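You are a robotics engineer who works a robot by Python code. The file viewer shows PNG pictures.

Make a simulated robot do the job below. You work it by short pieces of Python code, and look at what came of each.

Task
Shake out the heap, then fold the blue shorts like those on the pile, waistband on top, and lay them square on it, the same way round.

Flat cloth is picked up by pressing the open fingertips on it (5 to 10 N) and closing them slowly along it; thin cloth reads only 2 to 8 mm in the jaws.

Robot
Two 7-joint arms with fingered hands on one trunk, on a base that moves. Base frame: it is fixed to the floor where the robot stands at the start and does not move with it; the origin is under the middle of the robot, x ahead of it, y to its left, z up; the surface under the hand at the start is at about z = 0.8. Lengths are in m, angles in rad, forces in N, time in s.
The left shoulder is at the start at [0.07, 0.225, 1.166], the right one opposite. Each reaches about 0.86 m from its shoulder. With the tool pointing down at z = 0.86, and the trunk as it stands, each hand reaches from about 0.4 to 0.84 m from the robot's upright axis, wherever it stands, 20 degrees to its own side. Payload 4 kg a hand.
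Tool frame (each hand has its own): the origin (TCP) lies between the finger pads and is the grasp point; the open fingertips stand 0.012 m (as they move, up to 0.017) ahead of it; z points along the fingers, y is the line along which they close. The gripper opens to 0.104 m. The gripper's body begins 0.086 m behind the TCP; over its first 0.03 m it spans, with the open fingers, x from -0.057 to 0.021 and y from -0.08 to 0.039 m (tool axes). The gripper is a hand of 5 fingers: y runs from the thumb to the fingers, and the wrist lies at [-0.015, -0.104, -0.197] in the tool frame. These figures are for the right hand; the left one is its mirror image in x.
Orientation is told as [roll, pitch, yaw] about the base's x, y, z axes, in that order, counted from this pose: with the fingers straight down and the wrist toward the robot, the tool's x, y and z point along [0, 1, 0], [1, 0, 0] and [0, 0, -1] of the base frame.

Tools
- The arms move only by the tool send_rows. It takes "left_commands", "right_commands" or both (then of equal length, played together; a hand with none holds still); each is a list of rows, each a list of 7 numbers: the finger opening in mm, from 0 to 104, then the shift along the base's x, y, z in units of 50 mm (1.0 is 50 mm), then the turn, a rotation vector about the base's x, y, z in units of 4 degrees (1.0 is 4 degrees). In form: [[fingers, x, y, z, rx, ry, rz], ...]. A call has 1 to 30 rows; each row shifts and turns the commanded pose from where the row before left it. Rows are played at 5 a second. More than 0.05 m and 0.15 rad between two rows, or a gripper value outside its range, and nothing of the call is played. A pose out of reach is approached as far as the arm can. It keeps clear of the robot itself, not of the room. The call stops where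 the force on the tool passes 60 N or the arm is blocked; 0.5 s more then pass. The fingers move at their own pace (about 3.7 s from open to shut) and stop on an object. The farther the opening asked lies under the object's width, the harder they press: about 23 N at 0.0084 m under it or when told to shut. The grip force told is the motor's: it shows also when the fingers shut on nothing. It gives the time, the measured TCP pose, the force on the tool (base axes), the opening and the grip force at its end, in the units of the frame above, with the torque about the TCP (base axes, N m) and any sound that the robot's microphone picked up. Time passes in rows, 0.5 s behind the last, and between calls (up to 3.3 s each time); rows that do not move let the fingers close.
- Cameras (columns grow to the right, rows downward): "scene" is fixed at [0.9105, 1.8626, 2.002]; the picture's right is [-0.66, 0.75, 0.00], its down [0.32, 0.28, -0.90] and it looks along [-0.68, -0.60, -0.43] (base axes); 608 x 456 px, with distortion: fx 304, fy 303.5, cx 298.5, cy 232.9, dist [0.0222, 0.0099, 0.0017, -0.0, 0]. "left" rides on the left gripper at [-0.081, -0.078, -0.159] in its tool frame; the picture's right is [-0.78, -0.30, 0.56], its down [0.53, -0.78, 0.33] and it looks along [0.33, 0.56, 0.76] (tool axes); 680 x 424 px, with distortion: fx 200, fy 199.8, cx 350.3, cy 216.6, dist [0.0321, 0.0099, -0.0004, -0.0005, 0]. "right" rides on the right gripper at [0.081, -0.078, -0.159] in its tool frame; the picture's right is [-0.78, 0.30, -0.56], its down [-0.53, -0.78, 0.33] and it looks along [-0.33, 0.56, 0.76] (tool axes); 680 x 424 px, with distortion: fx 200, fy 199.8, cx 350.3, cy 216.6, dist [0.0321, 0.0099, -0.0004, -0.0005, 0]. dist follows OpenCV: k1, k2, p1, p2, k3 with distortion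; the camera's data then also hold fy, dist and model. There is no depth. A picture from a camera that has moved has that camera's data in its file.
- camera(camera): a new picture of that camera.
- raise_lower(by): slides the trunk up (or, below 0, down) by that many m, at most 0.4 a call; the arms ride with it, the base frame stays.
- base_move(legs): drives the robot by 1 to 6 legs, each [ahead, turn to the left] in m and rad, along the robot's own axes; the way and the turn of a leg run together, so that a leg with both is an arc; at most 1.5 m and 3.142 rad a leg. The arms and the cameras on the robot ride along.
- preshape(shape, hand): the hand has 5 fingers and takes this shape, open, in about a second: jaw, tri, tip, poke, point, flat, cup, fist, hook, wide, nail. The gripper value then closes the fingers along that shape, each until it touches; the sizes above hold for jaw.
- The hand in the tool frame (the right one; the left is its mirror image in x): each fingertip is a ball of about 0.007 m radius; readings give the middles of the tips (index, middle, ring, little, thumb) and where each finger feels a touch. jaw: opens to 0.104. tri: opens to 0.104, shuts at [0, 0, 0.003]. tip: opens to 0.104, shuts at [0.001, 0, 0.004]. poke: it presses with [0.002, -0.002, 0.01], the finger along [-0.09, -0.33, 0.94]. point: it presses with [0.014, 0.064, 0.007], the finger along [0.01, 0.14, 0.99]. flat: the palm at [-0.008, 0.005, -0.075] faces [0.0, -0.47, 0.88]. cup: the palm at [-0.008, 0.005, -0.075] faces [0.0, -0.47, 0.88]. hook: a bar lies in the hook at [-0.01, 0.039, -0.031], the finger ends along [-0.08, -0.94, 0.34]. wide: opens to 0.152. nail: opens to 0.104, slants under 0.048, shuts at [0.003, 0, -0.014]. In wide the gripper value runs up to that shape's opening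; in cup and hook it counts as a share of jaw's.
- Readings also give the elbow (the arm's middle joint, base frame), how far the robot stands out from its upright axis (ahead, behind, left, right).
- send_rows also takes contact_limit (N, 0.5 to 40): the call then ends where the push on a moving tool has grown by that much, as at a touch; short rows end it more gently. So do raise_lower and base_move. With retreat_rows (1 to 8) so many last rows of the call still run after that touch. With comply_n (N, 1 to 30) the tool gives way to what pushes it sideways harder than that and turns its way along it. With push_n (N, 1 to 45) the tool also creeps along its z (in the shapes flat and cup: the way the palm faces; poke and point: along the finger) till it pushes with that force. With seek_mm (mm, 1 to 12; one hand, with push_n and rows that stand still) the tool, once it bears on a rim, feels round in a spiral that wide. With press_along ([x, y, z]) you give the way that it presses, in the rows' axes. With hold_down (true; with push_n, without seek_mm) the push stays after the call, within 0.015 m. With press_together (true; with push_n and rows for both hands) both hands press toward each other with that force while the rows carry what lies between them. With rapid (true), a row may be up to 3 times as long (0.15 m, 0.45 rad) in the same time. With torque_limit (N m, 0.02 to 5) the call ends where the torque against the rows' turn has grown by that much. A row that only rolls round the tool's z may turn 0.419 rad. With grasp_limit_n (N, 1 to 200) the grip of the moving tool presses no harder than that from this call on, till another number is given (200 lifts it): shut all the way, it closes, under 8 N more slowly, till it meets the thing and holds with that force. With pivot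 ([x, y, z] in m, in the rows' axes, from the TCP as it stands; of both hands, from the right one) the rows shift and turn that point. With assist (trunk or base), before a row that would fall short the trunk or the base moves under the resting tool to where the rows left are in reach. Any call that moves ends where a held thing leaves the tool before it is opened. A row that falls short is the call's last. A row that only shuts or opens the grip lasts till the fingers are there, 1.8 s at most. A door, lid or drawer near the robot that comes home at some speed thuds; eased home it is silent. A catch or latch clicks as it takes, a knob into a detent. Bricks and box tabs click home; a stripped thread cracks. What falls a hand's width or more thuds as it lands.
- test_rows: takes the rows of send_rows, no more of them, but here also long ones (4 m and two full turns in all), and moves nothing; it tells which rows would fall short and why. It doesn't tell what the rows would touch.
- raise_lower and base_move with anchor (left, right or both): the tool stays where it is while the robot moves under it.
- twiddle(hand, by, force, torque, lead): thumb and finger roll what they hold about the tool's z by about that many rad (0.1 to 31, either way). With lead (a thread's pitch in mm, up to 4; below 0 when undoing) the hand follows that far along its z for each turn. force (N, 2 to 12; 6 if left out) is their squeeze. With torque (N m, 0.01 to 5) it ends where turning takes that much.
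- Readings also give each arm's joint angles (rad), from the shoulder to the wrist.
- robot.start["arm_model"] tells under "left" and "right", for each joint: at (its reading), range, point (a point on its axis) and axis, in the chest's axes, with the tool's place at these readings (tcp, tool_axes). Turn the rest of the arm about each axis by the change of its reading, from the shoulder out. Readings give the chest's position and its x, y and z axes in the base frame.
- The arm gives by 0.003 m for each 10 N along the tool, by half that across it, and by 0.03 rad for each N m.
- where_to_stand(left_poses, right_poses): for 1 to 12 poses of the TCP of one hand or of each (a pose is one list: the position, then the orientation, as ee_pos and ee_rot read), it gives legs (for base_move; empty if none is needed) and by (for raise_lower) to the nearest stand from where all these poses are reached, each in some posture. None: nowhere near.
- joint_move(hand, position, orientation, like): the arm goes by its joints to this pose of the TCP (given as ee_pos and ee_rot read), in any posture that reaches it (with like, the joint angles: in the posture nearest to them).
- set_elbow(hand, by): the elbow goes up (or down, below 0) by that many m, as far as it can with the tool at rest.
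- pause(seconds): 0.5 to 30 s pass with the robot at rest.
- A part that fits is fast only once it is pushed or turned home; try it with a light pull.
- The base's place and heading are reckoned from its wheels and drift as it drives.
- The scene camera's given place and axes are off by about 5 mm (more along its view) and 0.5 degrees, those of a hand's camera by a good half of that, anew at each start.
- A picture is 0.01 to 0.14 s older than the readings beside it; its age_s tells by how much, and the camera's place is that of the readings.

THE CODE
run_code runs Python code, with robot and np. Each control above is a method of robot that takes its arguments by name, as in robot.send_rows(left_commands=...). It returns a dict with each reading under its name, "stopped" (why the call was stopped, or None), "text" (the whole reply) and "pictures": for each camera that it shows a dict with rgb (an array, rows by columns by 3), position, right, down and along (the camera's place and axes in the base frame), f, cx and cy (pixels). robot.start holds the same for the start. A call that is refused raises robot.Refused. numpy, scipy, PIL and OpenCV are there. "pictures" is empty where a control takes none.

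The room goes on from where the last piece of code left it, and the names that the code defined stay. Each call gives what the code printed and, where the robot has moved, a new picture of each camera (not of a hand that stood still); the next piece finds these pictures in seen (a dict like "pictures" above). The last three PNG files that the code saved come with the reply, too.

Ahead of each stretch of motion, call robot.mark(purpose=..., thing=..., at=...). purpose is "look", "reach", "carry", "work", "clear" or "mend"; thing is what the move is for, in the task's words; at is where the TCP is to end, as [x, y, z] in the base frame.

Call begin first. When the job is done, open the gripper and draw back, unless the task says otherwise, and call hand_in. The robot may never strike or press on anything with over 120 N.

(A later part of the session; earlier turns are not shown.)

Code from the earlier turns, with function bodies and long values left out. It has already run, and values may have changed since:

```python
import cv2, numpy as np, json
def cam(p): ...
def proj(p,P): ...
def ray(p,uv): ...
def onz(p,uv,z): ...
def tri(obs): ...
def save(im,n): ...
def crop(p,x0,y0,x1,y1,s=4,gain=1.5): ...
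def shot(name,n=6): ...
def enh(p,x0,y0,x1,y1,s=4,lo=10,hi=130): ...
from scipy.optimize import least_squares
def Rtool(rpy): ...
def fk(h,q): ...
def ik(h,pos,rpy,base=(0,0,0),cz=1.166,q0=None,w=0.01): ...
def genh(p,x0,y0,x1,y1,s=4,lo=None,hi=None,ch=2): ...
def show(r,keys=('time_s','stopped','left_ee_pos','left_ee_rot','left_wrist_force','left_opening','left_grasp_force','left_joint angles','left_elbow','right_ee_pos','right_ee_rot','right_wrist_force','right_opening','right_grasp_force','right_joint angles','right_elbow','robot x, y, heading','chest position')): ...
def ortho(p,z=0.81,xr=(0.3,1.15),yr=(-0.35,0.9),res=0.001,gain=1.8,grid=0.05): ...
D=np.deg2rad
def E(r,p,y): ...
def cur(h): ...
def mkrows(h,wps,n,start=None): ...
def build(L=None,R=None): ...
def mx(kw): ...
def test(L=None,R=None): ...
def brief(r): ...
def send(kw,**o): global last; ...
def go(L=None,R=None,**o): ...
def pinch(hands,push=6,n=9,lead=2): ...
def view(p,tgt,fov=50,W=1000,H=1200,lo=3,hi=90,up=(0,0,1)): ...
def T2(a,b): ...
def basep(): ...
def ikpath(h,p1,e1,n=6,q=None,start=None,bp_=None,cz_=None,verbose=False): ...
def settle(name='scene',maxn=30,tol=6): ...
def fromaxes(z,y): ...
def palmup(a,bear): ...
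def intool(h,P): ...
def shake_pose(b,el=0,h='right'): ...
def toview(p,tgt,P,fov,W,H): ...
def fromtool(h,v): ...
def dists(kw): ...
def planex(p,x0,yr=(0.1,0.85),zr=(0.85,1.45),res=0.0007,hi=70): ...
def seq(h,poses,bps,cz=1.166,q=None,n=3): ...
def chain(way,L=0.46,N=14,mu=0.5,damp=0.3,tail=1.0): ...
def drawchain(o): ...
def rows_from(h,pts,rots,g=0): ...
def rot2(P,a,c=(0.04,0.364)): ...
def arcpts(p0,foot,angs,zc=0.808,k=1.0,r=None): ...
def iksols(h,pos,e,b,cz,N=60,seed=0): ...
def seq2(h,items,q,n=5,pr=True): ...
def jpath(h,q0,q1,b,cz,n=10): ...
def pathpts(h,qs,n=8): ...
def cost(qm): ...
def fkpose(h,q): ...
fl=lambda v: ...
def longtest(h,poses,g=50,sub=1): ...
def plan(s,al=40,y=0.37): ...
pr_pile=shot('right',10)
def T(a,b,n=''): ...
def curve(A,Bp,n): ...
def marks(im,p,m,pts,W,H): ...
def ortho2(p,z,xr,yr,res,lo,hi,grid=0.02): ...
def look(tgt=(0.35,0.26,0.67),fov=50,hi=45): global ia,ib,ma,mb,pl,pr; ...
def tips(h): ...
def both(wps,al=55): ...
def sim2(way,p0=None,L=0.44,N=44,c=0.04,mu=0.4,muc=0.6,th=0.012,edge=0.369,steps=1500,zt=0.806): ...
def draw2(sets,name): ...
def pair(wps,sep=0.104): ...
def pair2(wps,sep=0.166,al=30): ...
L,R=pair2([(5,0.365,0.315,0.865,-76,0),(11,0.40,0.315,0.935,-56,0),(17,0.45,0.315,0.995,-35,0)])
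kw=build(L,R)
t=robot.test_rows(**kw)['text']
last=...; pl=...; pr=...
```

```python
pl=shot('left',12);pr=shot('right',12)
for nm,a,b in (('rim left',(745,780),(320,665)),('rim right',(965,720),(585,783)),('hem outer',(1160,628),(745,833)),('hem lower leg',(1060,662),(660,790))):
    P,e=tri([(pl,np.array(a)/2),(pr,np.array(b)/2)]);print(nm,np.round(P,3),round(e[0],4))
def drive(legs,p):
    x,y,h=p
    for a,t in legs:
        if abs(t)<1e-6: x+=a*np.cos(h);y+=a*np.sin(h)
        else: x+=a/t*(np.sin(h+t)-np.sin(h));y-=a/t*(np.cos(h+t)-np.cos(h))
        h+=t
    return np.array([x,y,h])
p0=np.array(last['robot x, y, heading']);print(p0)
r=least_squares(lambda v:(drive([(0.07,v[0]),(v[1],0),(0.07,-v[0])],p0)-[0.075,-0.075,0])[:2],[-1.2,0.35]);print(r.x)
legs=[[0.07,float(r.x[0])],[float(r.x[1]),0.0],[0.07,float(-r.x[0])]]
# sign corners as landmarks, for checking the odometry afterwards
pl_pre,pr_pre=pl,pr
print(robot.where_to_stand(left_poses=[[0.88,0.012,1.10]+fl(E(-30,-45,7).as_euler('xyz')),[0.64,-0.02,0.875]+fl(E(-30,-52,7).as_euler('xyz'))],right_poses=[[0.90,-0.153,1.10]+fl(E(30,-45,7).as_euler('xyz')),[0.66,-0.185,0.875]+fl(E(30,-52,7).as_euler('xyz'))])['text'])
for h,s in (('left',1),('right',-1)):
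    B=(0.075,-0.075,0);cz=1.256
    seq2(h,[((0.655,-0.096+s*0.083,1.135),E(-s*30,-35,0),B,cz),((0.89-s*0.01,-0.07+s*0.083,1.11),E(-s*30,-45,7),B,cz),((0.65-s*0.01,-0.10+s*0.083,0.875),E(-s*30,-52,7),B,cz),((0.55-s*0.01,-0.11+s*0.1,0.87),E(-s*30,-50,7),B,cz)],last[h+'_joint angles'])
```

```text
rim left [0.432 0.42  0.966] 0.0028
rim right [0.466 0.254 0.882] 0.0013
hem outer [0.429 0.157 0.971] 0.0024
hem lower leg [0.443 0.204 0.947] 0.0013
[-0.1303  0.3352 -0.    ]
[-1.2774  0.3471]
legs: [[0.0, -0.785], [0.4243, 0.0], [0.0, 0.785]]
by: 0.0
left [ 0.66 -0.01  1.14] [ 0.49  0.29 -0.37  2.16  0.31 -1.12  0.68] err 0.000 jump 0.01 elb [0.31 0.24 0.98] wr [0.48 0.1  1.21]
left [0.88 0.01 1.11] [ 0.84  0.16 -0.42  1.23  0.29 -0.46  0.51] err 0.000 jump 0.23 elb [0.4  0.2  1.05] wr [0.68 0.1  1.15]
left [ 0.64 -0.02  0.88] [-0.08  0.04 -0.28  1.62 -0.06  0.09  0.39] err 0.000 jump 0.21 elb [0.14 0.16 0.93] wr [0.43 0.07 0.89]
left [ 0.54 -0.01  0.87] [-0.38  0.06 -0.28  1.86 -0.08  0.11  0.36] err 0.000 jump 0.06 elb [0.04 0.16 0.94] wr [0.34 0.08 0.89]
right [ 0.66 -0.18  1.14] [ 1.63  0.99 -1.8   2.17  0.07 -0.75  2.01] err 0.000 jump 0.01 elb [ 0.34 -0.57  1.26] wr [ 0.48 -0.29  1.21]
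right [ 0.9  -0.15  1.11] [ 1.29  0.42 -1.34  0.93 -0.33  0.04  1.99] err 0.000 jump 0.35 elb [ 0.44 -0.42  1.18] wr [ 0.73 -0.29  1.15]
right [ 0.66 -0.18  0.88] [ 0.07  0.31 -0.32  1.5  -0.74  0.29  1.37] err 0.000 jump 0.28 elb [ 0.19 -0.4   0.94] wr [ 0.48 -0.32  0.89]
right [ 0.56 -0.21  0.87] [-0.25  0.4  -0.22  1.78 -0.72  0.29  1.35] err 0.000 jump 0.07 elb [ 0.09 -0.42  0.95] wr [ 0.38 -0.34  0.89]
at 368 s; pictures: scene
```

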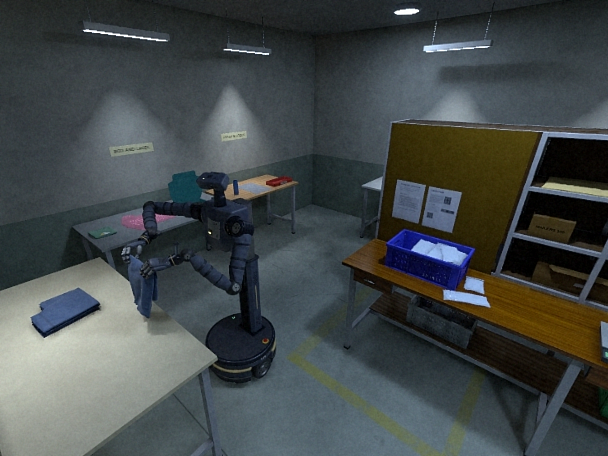

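```python
robot.mark(purpose='carry',thing='folded blue shorts to the pile',at=[0.655,-0.096,1.135])
last=robot.base_move(legs=legs);brief(last);print(basep())
pl=shot('left',12);pr=shot('right',12);ps=shot('scene',20)
pl=shot('left',12);pr=shot('right',12)
save(enh(pl,0,0,680,424,2,3,150),'a');save(enh(pr,0,0,680,424,2,3,150),'b')
save(view(ps,(0.7,-0.1,0.98),18,1200,1000,5,170)[0],'c')
```

```text
t 376.6 stopped None
left [0.6609, -0.0013, 1.1353] [-30.1 -35.2   1.1] F [-0.3, -1.1, -1.8] open 0.0063 grip 23.3 q [0.49, 0.284, -0.377, 2.166, 0.295, -1.126, 0.681] elb [0.315, 0.244, 0.983]
right [0.6638, -0.1671, 1.1344] [ 29.9 -35.1   0.9] F [-0.4, -1.2, -1.2] open 0.0066 grip 23.1 q [1.625, 0.998, -1.798, 2.176, 0.068, -0.747, 2.007] elb [0.355, -0.558, 1.261]
((0.0836, -0.0708, 0.017), 1.2552)
at 378 s; pictures: scene, right, left, a.png, b.png, c.png
```

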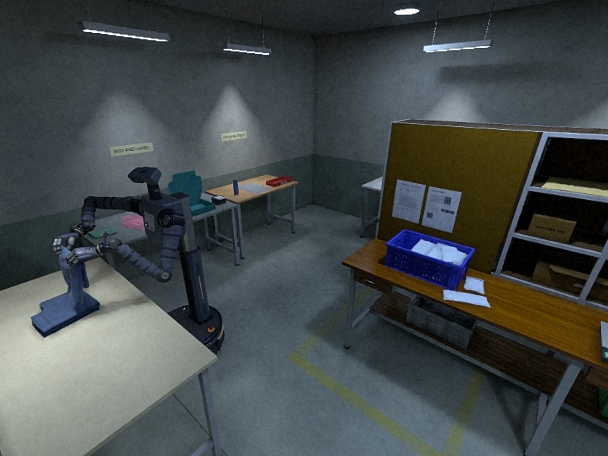

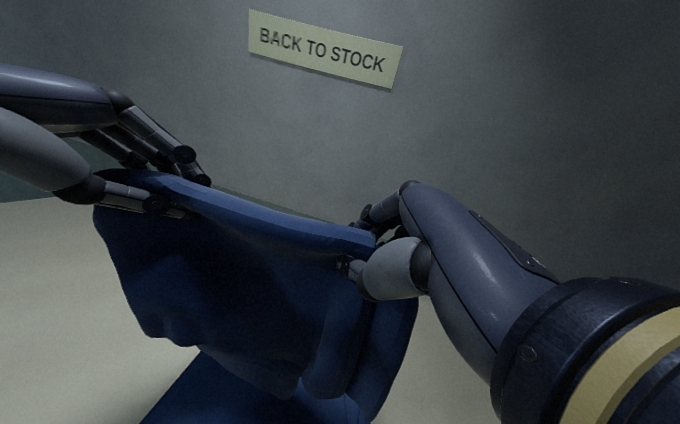

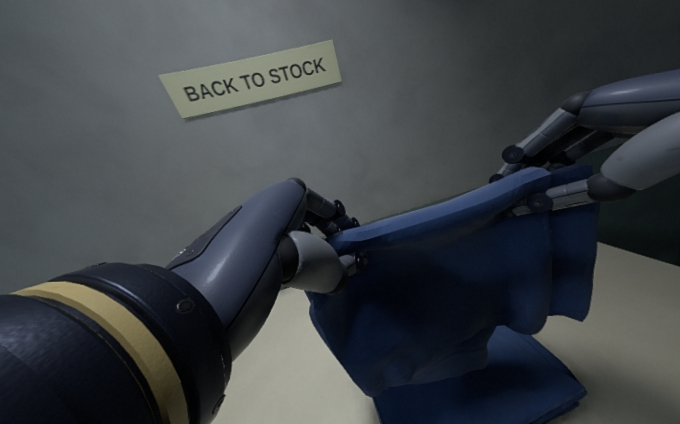

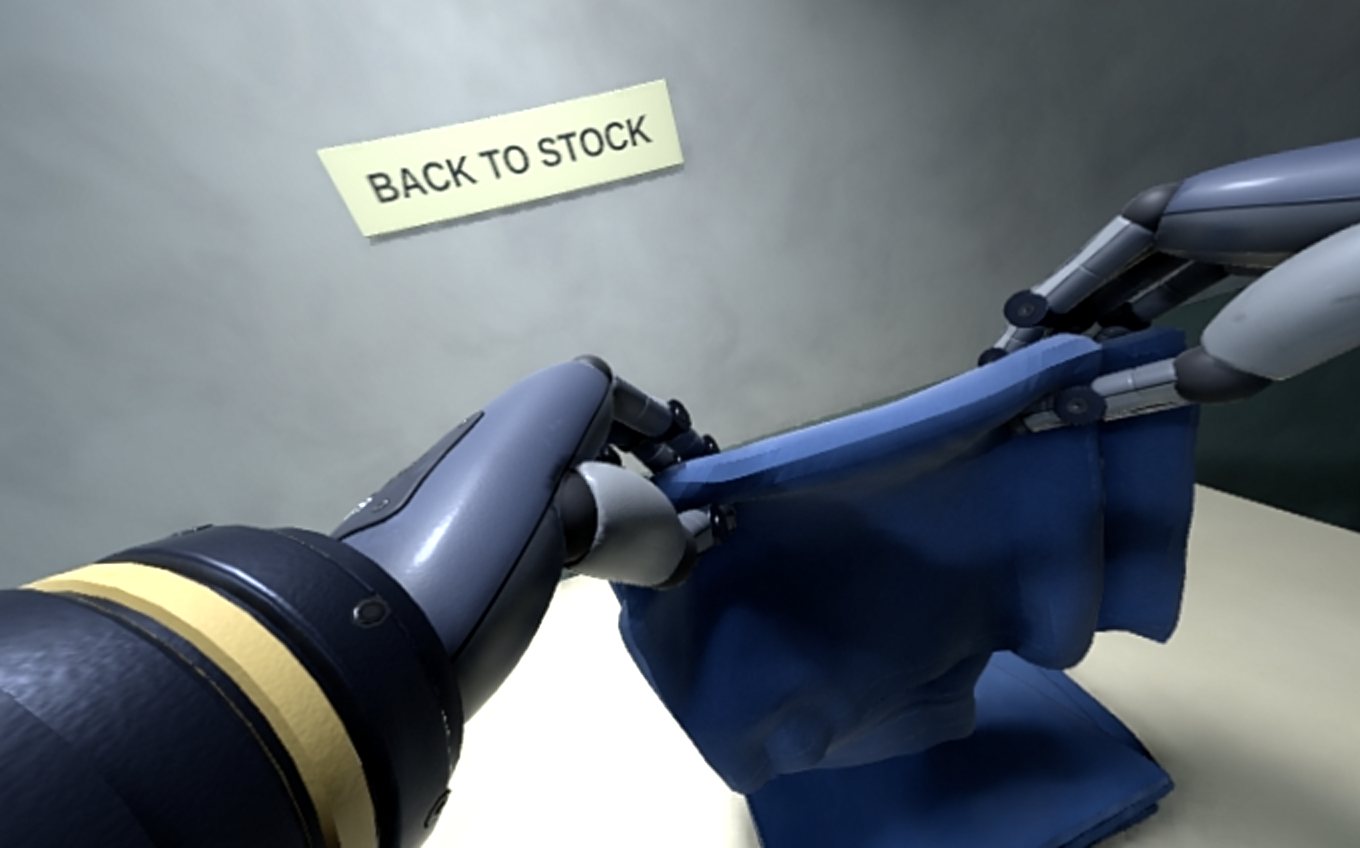

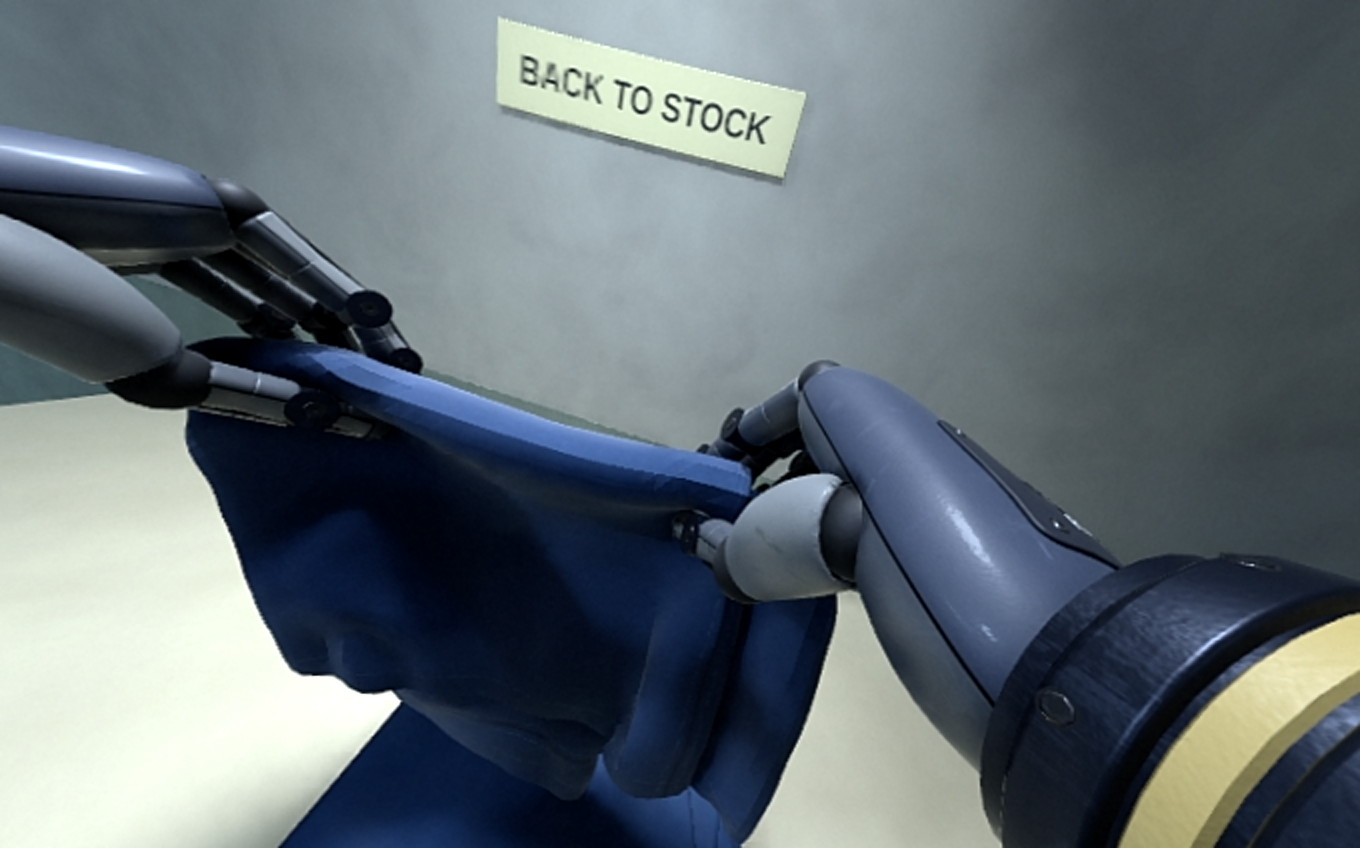

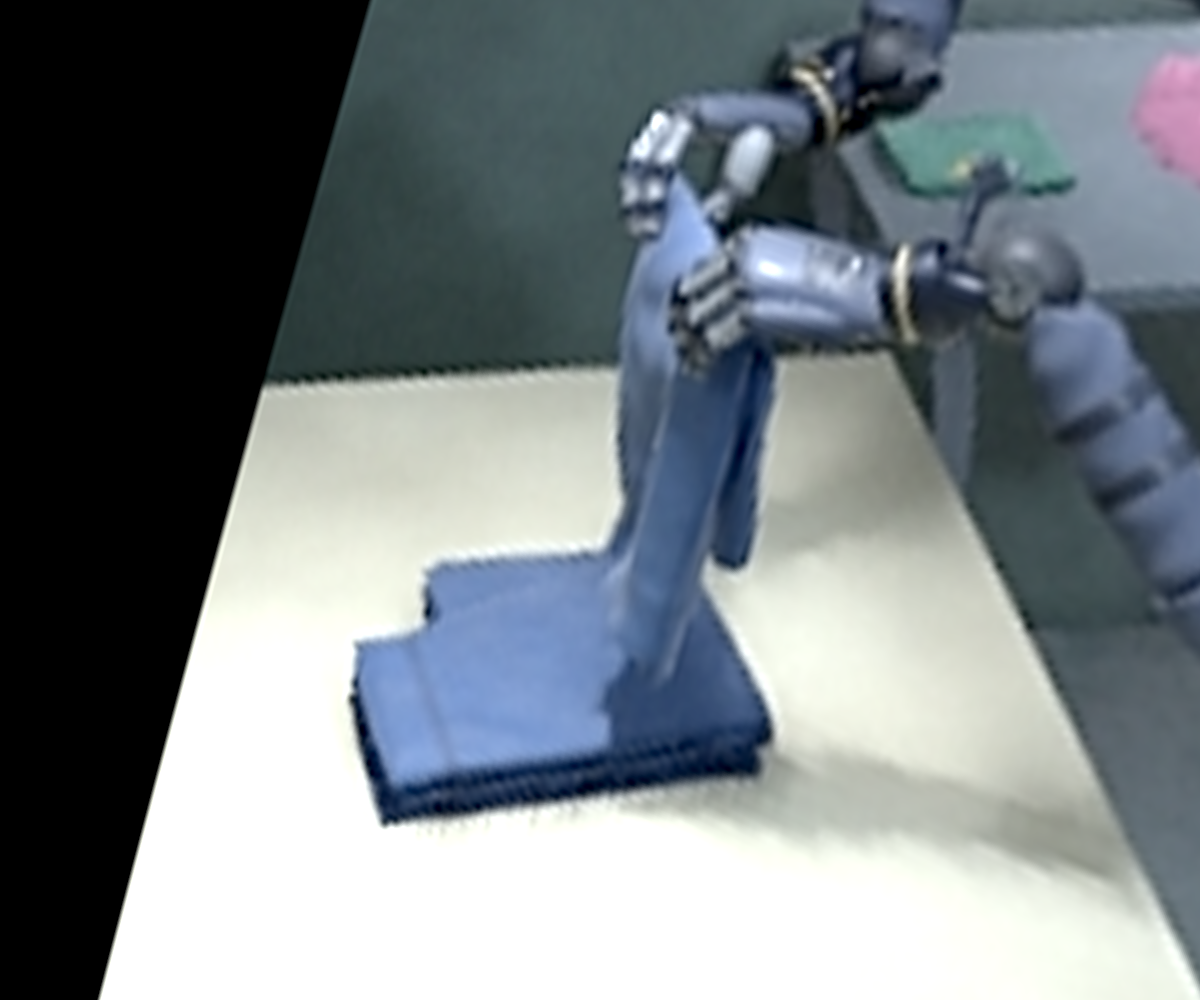

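```python
save(np.hstack([ortho2(pl,0.847,(0.55,0.92),(-0.33,0.1),0.0006,2,90,0.05),ortho2(pr,0.847,(0.55,0.92),(-0.33,0.1),0.0006,2,90,0.05)]),'a')
print('L cam near-right',onz(pl,np.array([(1172,780),(1060,848),(1120,812),(1062,675),(1120,725),(750,795),(762,848)])/2,0.847))
print('R cam left edge',onz(pr,np.array([(400,703),(340,775),(278,848)])/2,0.847))
# sign as landmark
sA=[tri([(pl_pre,np.array(a)/2),(pr_pre,np.array(b)/2)])[0] for a,b in (((631,141),(781,146)),((853,88),(1035,201)),((857,147),(1005,262)),((647,202),(766,206)))]
sB=[tri([(pl,np.array(a)/2),(pr,np.array(b)/2)])[0] for a,b in (((317,151),(499,17)),((665,79),(806,93)),((683,162),(783,178)),((364,236),(497,105)))]
print(np.round(sA,3));print(np.round(sB,3))
save(ortho2(pr_pile,0.847,(0.55,0.92),(-0.33,0.1),0.0006,2,150,0.05),'b')
```

```text
L cam near-right [[ 0.6362 -0.2489  0.847 ]
 [ 0.6245 -0.1556  0.847 ]
 [ 0.6302 -0.2041  0.847 ]
 [ 0.7072 -0.2558  0.847 ]
 [ 0.6676 -0.2555  0.847 ]
 [ 0.7023  0.0267  0.847 ]
 [ 0.6712  0.0273  0.847 ]]
R cam left edge [[0.6976 0.0267 0.847 ]
 [0.6488 0.021  0.847 ]
 [0.6135 0.0172 0.847 ]]
[[ 1.125  0.304  1.471]
 [ 1.136 -0.12   1.472]
 [ 1.152 -0.13   1.384]
 [ 1.139  0.303  1.381]]
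[[ 1.128  0.295  1.466]
 [ 1.13  -0.122  1.467]
 [ 1.138 -0.123  1.38 ]
 [ 1.125  0.293  1.376]]
at 378 s; pictures: a.png, b.png
```

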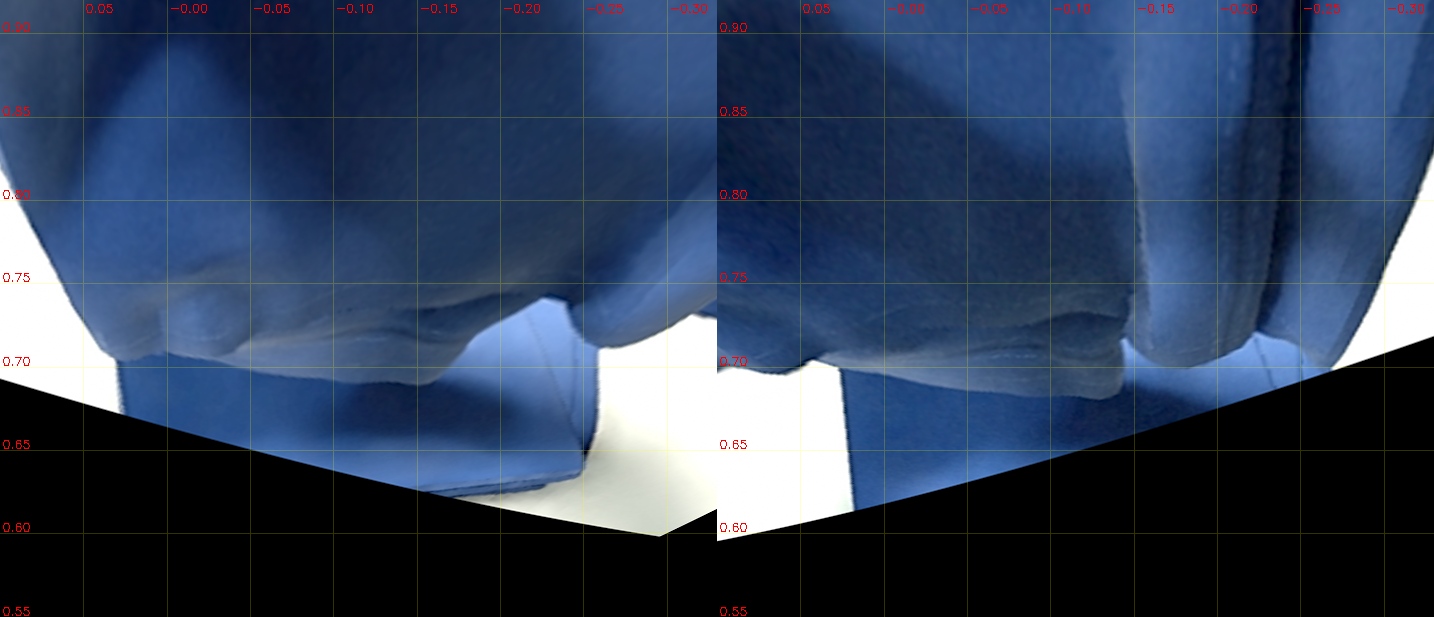

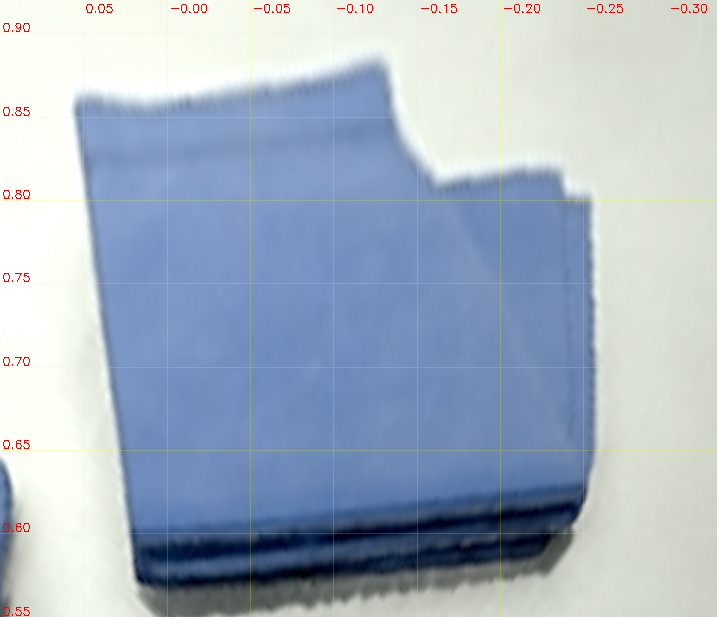

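```python
def sim3(way,L,off,c=0.04,mu=0.6,far=0.266,steps=2500,zp=0.853):
    N=int(round(L/0.01));l=L/N;g=9.81;B=c**3*g;dt=2e-4*(0.04/c)**1.5;way=np.array(way,float);out=[]
    p=np.c_[np.full(N+1,way[0,0]+off),way[0,1]-l*np.arange(N+1)];v=np.zeros_like(p)
    for s in range(len(way)-1):
        for k in range(steps):
            a=way[s]+(way[s+1]-way[s])*(k+1)/steps
            f=np.zeros_like(p);f[:,1]-=g;cu=p[:-2]-2*p[1:-1]+p[2:];kb=B/l**4;f[:-2]-=kb*cu;f[1:-1]+=2*kb*cu;f[2:]-=kb*cu
            v+=f*dt;v*=1-6*dt;q=p+v*dt
            d0=np.array([-np.sin(D(a[2])),-np.cos(D(a[2]))]);h0=a[:2]+off*np.array([-d0[1],d0[0]]);h1=h0+l*d0
            for it in range(3):
                q[0]=h0;q[1]=h1
                for par in (1,0):
                    i=np.arange(par,N,2);d=q[i+1]-q[i];n=np.linalg.norm(d,axis=1)[:,None];e=d*(1-l/n)*0.5;q[i]+=e;q[i+1]-=e
            r=0.012;cc=np.c_[np.clip(q[:,0],0.006,far-0.006),np.minimum(q[:,1],zp-r)];dv=q-cc;dn=np.linalg.norm(dv,axis=1)+1e-9;pen=np.maximum(0,r-dn);nn=dv/dn[:,None]
            q+=nn*pen[:,None];tt=np.c_[nn[:,1],-nn[:,0]];dx=((q-p)*tt).sum(1);q-=tt*(np.sign(dx)*np.minimum(abs(dx),mu*pen))[:,None]
            m=np.maximum(0,0.806-q[:,1]);q[:,1]+=m;dx=q[:,0]-p[:,0];q[:,0]-=np.sign(dx)*np.minimum(abs(dx),0.4*m)
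            q[0]=h0;q[1]=h1;v=(q-p)/dt;p=q
        out.append(p.copy())
    return out
def draw3(sets):
    im=np.full((720,900,3),255,np.uint8);S=2000;f=lambda P:np.c_[(P[:,0]+0.03)*S,(1.14-P[:,1])*S].astype(np.int32)
    cv2.polylines(im,[f(np.array([[-0.03,0.8],[0,0.8],[0,0.847],[0.266,0.847],[0.266,0.8],[0.42,0.8]]))],False,(0,0,0),2)
    for o,col in sets:
        for P in o: cv2.polylines(im,[f(P)],False,col,2)
    return im
WA=[(0.30,1.12,-50),(0.30,1.12,-50),(0.30,1.085,-52),(0.26,1.04,-52),(0.215,0.995,-52),(0.17,0.95,-52),(0.125,0.91,-52),(0.08,0.882,-52),(0.04,0.874,-52),(0.04,0.874,-52)]
WB=[(0.265,1.12,-50),(0.265,1.12,-50),(0.26,1.085,-52),(0.225,1.05,-52),(0.185,1.01,-52),(0.145,0.965,-52),(0.105,0.92,-52),(0.07,0.888,-52),(0.04,0.874,-52),(0.04,0.874,-52)]
ims=[]
for W in (WA,WB):
    row=[]
    for c in (0.03,0.045):
        a=sim3(W,0.24,0.006,c,zp=0.858);b=sim3(W,0.175,-0.006,c)
        print(c,'rim',np.round(a[-1][-1],3),'hem',np.round(b[-1][-1],3),'min rim z',round(min(P[-1,1] for P in a),3))
        row.append(draw3([(a,(200,0,0)),(b,(0,0,200))]))
    ims.append(np.hstack(row))
save(np.vstack(ims),'a')
```

```text
0.03 rim [0.278 0.855] hem [0.207 0.853] min rim z 0.806
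0.045 rim [0.278 0.857] hem [0.207 0.853] min rim z 0.806
0.03 rim [0.279 0.855] hem [0.207 0.853] min rim z 0.806
0.045 rim [0.279 0.857] hem [0.207 0.853] min rim z 0.806
at 378 s; pictures: a.png
```

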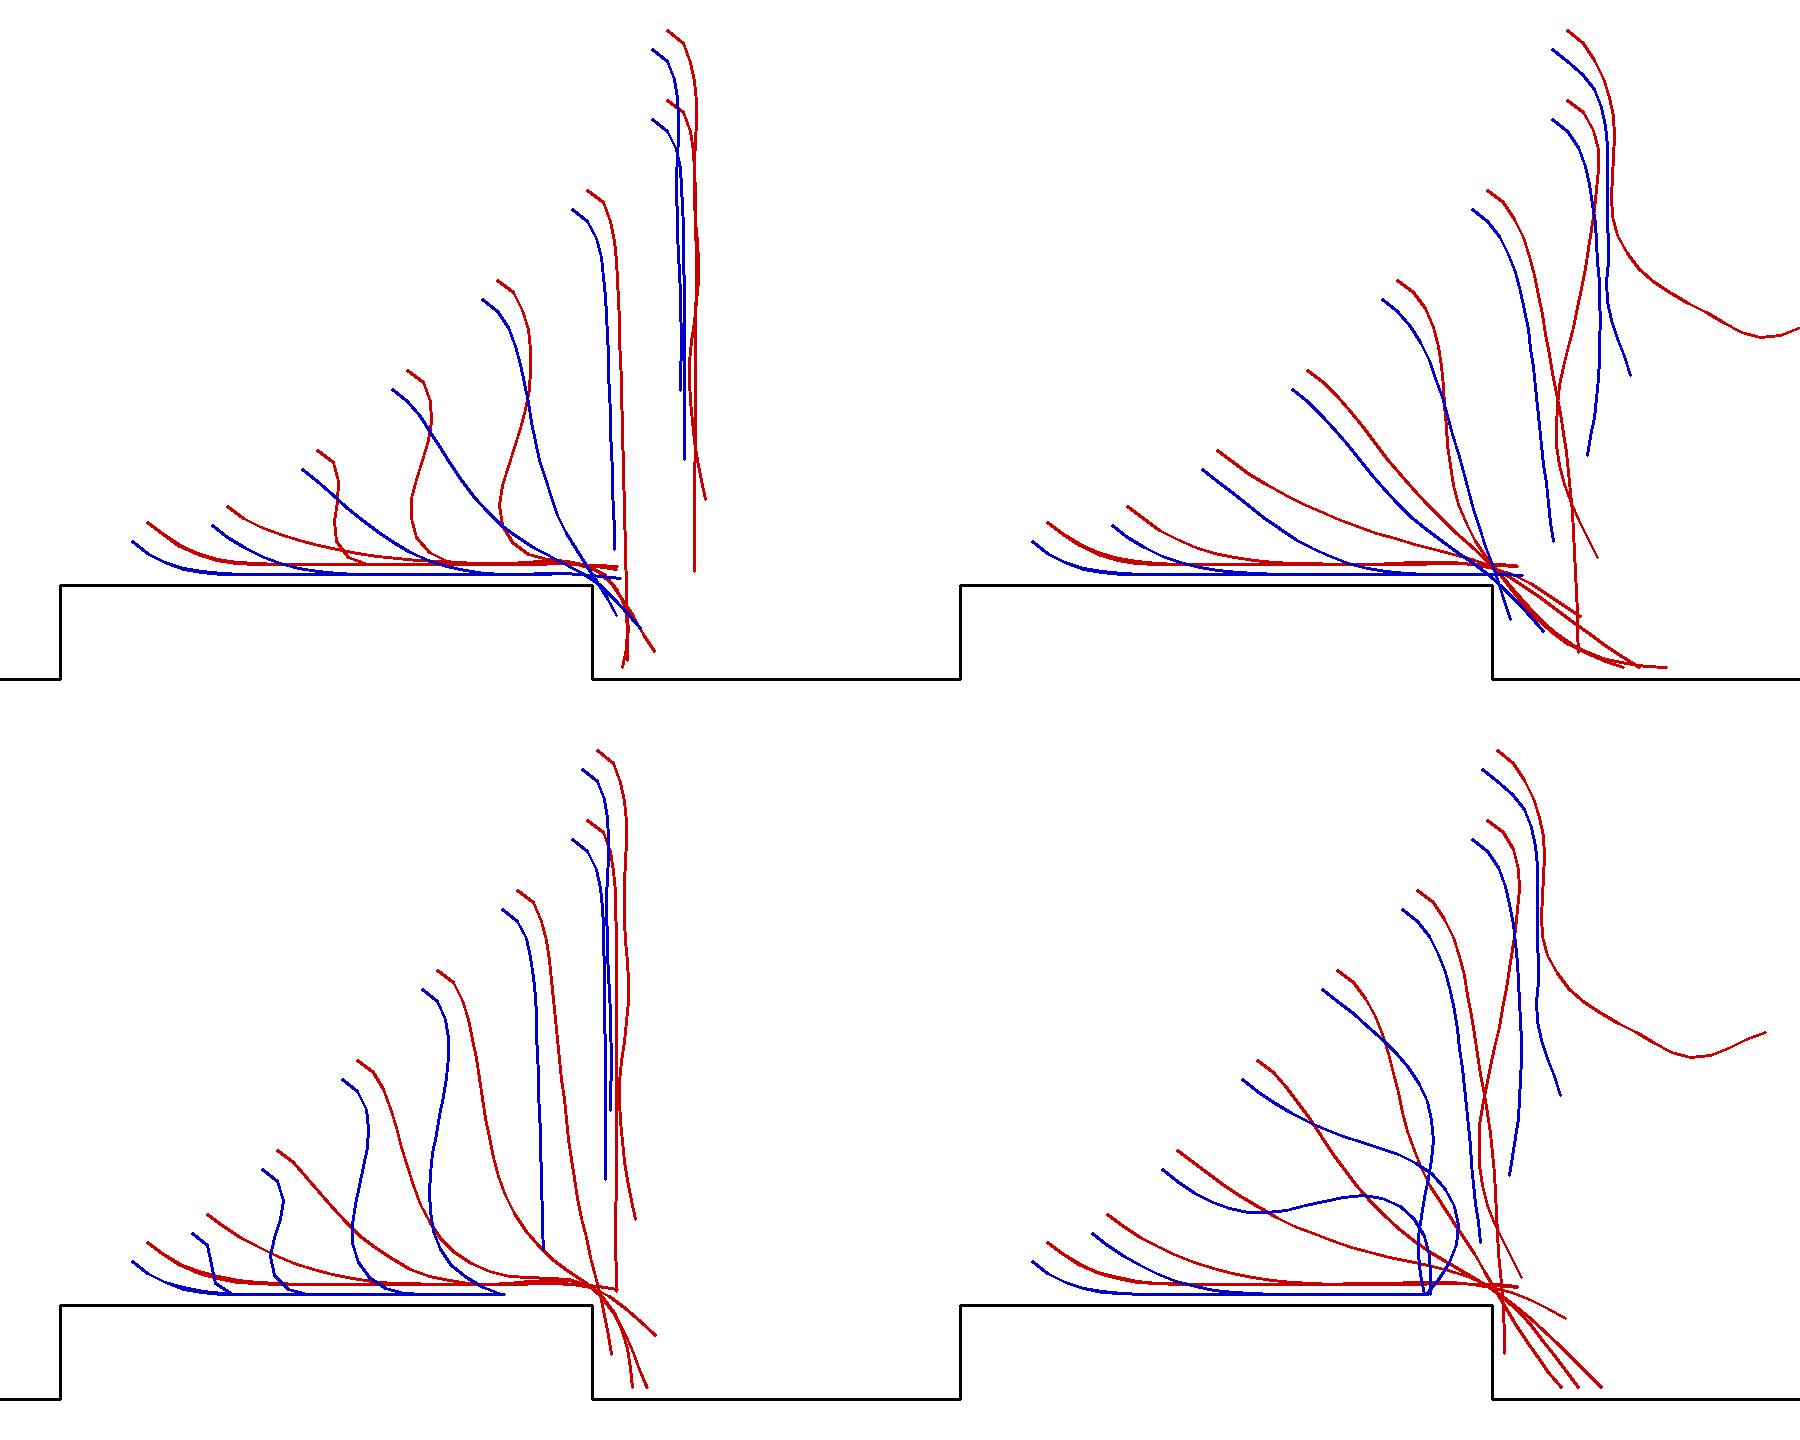

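```python
import inspect
print(WA); print(WB)
ps=robot.camera(camera='scene'); pl=robot.camera(camera='left'); pr=robot.camera(camera='right')
print(pr['text'][:1500])
save(ps['pictures']['scene']['rgb'],'a'); save(pl['pictures']['left']['rgb'],'b'); save(pr['pictures']['right']['rgb'],'c')
```

```text
[(0.3, 1.12, -50), (0.3, 1.12, -50), (0.3, 1.085, -52), (0.26, 1.04, -52), (0.215, 0.995, -52), (0.17, 0.95, -52), (0.125, 0.91, -52), (0.08, 0.882, -52), (0.04, 0.874, -52), (0.04, 0.874, -52)]
[(0.265, 1.12, -50), (0.265, 1.12, -50), (0.26, 1.085, -52), (0.225, 1.05, -52), (0.185, 1.01, -52), (0.145, 0.965, -52), (0.105, 0.92, -52), (0.07, 0.888, -52), (0.04, 0.874, -52), (0.04, 0.874, -52)]
taken
at 378 s; pictures: a.png, b.png, c.png
```

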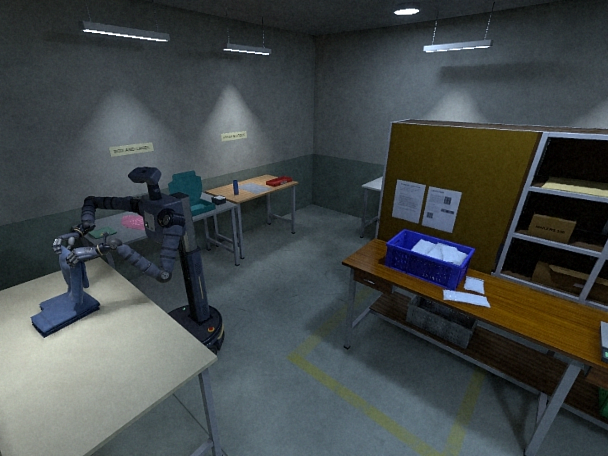

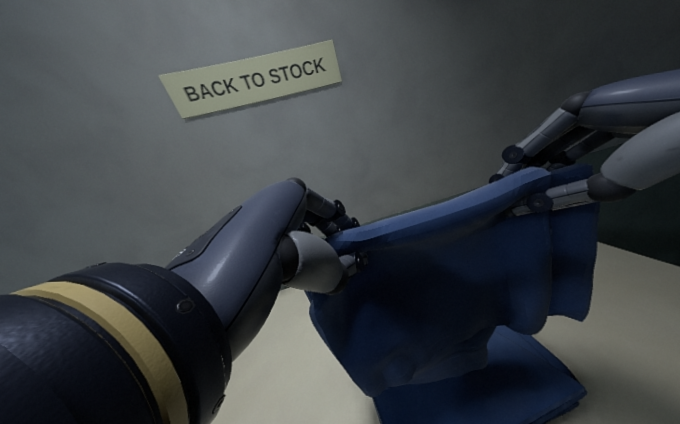

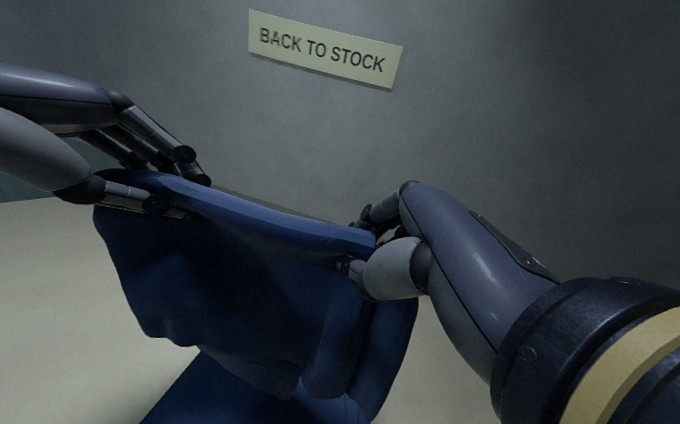

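```python
print(cur('left')[0],cur('right')[0], np.degrees(last['left_ee_rot']),np.degrees(last['right_ee_rot']))
print(tips('left'));print(tips('right'))
print(last['text'])
p=shot('scene',10)
save(enh(p,0,200,180,360,6,3,160),'a')
save(ortho2(pr_pile,0.848,(0.5,0.98),(-0.35,0.15),0.0005,3,110),'b')
```

```text
[ 0.6609 -0.0013  1.1353] [ 0.6638 -0.1671  1.1344] [-30.0803 -35.1796   1.0886] [ 29.9084 -35.1223   0.9167]
[[ 0.672 -0.01   1.144]
 [ 0.675  0.006  1.134]
 [ 0.674  0.021  1.127]
 [ 0.673  0.042  1.132]
 [ 0.656 -0.005  1.131]]
[[ 0.676 -0.16   1.14 ]
 [ 0.679 -0.174  1.134]
 [ 0.678 -0.191  1.127]
 [ 0.677 -0.21   1.131]
 [ 0.66  -0.165  1.131]]
time_s: 376.6
left_ee_pos: [0.6609, -0.0013, 1.1353]
left_ee_rot: [-0.525, -0.614, 0.019]
left_wrist_force: [-0.3, -1.1, -1.8]
left_torque: [-0.15, -0.19, 0.18]
left_opening: 0.0063
left_grasp_force: 23.3
left_shape: jaw
left_fingertips: [[-0.0083, 0.0134, 0.0038], [0.0107, 0.011, 0.0041], [0.0265, 0.0061, 0.0012], [0.0428, 0.0083, -0.013], [-0.0027, -0.0066, 0.002]]
left_joint angles: [0.49, 0.284, -0.377, 2.166, 0.295, -1.126, 0.681]
left_elbow: [0.315, 0.244, 0.983]
right_ee_pos: [0.6638, -0.1671, 1.1344]
right_ee_rot: [0.522, -0.613, 0.016]
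right_wrist_force: [-0.4, -1.2, -1.2]
right_torque: [0.04, 0.09, 0.17]
right_opening: 0.0066
right_grasp_force: 23.1
right_shape: jaw
right_fingertips: [[0.0044, 0.0133, 0.0059], [-0.0111, 0.0123, 0.004], [-0.0281, 0.0069, 0.0003], [-0.0425, 0.0083, -0.0123], [0.0012, -0.0045, 0.0013]]
right_joint angles: [1.625, 0.998, -1.798, 2.176, 0.068, -0.747, 2.007]
right_elbow: [0.355, -0.558, 1.261]
trunk travel left (down, up): [-0.75, 0.19]
robot x, y, heading: [0.0831, -0.0713, 0.017]
stands out: [0.62, 0.27, 0.38, 0.56]
chest position: [0.0836, -0.0708, 1.2552]
chest axes: [[0.9999, 0.0152, -0.0006], [-0.0152, 0.9999, 0.0004], [0.0006, -0.0004, 1.0]]
at 378 s; pictures: a.png, b.png
```

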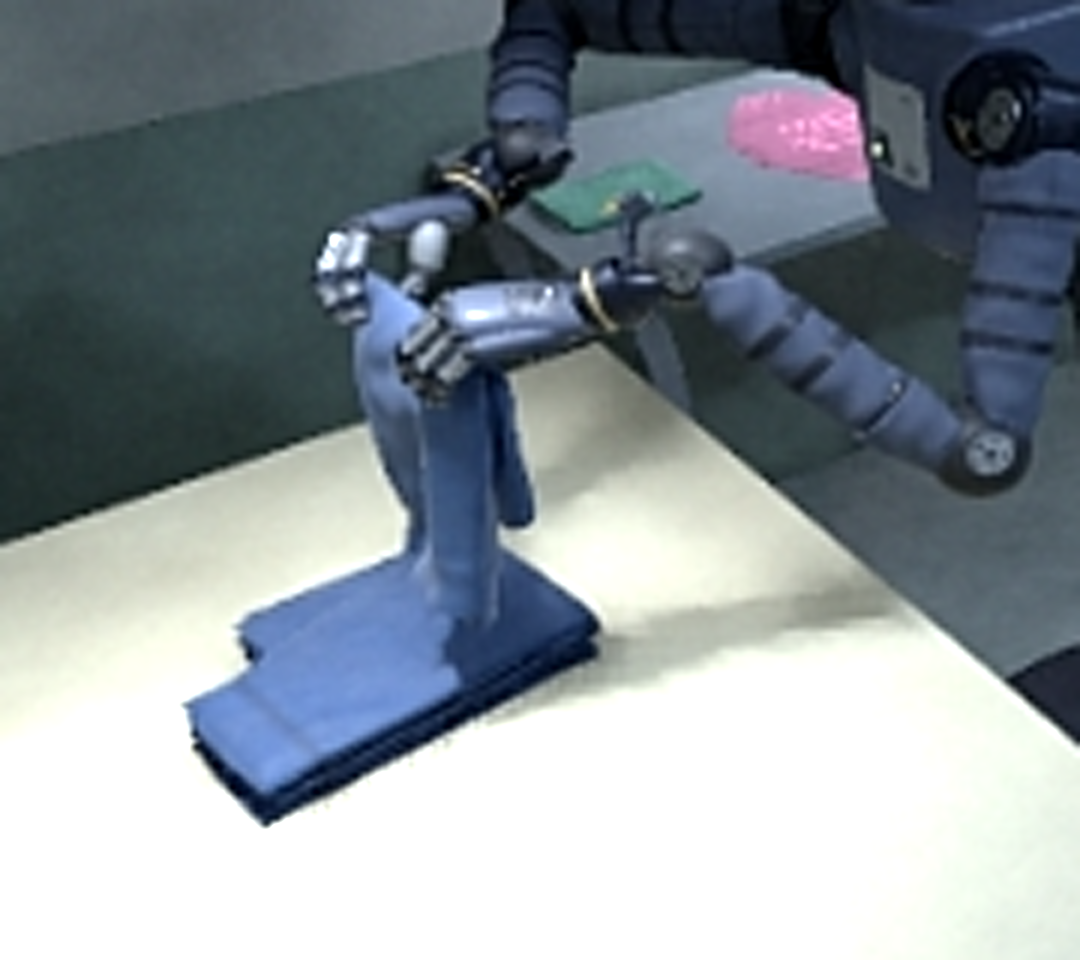

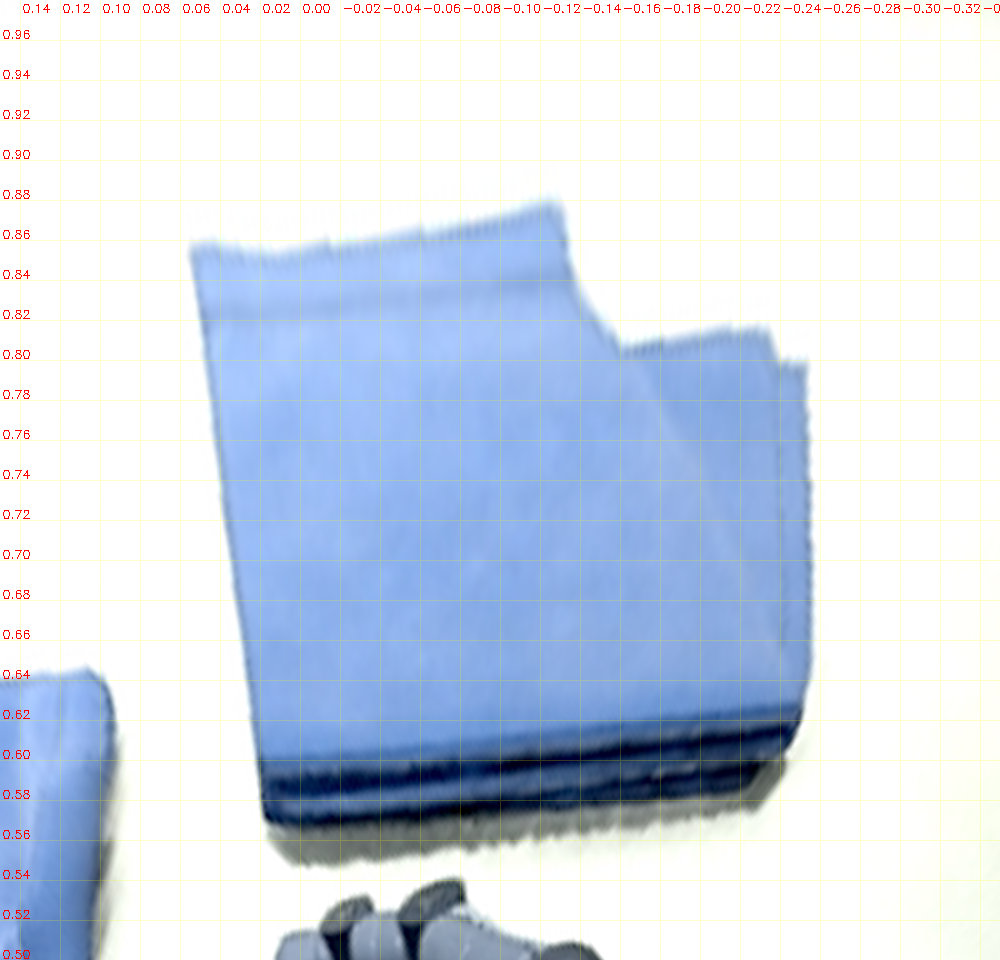

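```python
O7=np.array([0.603,0.017]);U7=np.array([np.cos(D(7)),np.sin(D(7))]);V7=np.array([np.sin(D(7)),-np.cos(D(7))])
def PU(u,v=0.133): return O7+u*U7+v*V7
def lay(wps,v=0.133,yaw=7): return pair2([(n,*PU(u,v),z,th,yaw) for n,u,z,th in wps])
L,R=lay([(10,0.29,1.13,-50),(12,0.29,1.085,-52),(15,0.255,1.04,-52),(18,0.212,0.995,-52),(21,0.168,0.95,-52),(24,0.123,0.91,-52),(27,0.08,0.882,-52),(30,0.037,0.874,-52)])
test(L,R)
print(PU(0.29),PU(0.037))
```

```text
{'left_commands': (np.float64(0.03), np.float64(0.028)), 'right_commands': (np.float64(0.033), np.float64(0.028))}
every row is in reach
left fingertips at the last pose, as now bent (base frame): [[0.654, -0.036, 0.885], [0.658, -0.019, 0.877], [0.658, -0.004, 0.87], [0.654, 0.017, 0.874], [0.642, -0.031, 0.868]]
right fingertips at the last pose, as now bent (base frame): [[0.674, -0.185, 0.883], [0.68, -0.199, 0.879], [0.684, -0.215, 0.871], [0.685, -0.234, 0.874], [0.663, -0.192, 0.87]]
[ 0.907  -0.0797] [ 0.6559 -0.1105]
at 378 s; pictures: scene
```

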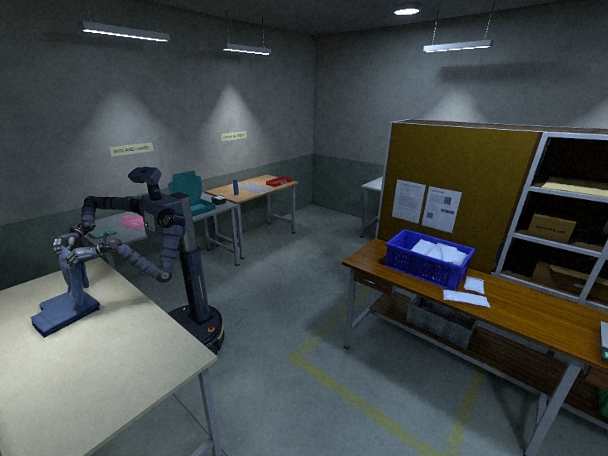

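```python
robot.mark(purpose='carry',thing='blue shorts',at=[0.656,-0.11,0.874])
L,R=lay([(13,0.29,1.13,-48)])
r=go(L,R)
ps=shot('scene',10);pl=shot('left',6);pr=shot('right',6)
save(enh(ps,0,200,180,360,6,3,160),'a')
im,m=view(pl,[0.85,-0.08,0.95],70,1000,1100,3,110);save(im,'b')
im,m=view(pr,[0.85,-0.08,0.95],70,1000,1100,3,110);save(im,'c')
```

```text
t 381.8 stopped None
left [0.8967, 0.0028, 1.1299] [-30.2 -47.9   7.2] F [0.2, -2.4, -3.1] open 0.0059 grip 23.4 q [0.894, 0.129, -0.468, 1.175, 0.218, -0.405, 0.579] elb [0.416, 0.193, 1.064]
right [0.9167, -0.161, 1.1305] [ 30.  -47.9   6.8] F [-0.6, -0.9, -1.3] open 0.0066 grip 22.6 q [1.272, 0.44, -1.244, 0.925, -0.431, 0.073, 2.011] elb [0.453, -0.414, 1.172]
   left joints allow a turn about the tool's z of: [0.349, -0.524]
   right joints allow a turn about the tool's z of: [2.094, -0.524]
at 383 s; pictures: scene, right, left, a.png, b.png, c.png
```

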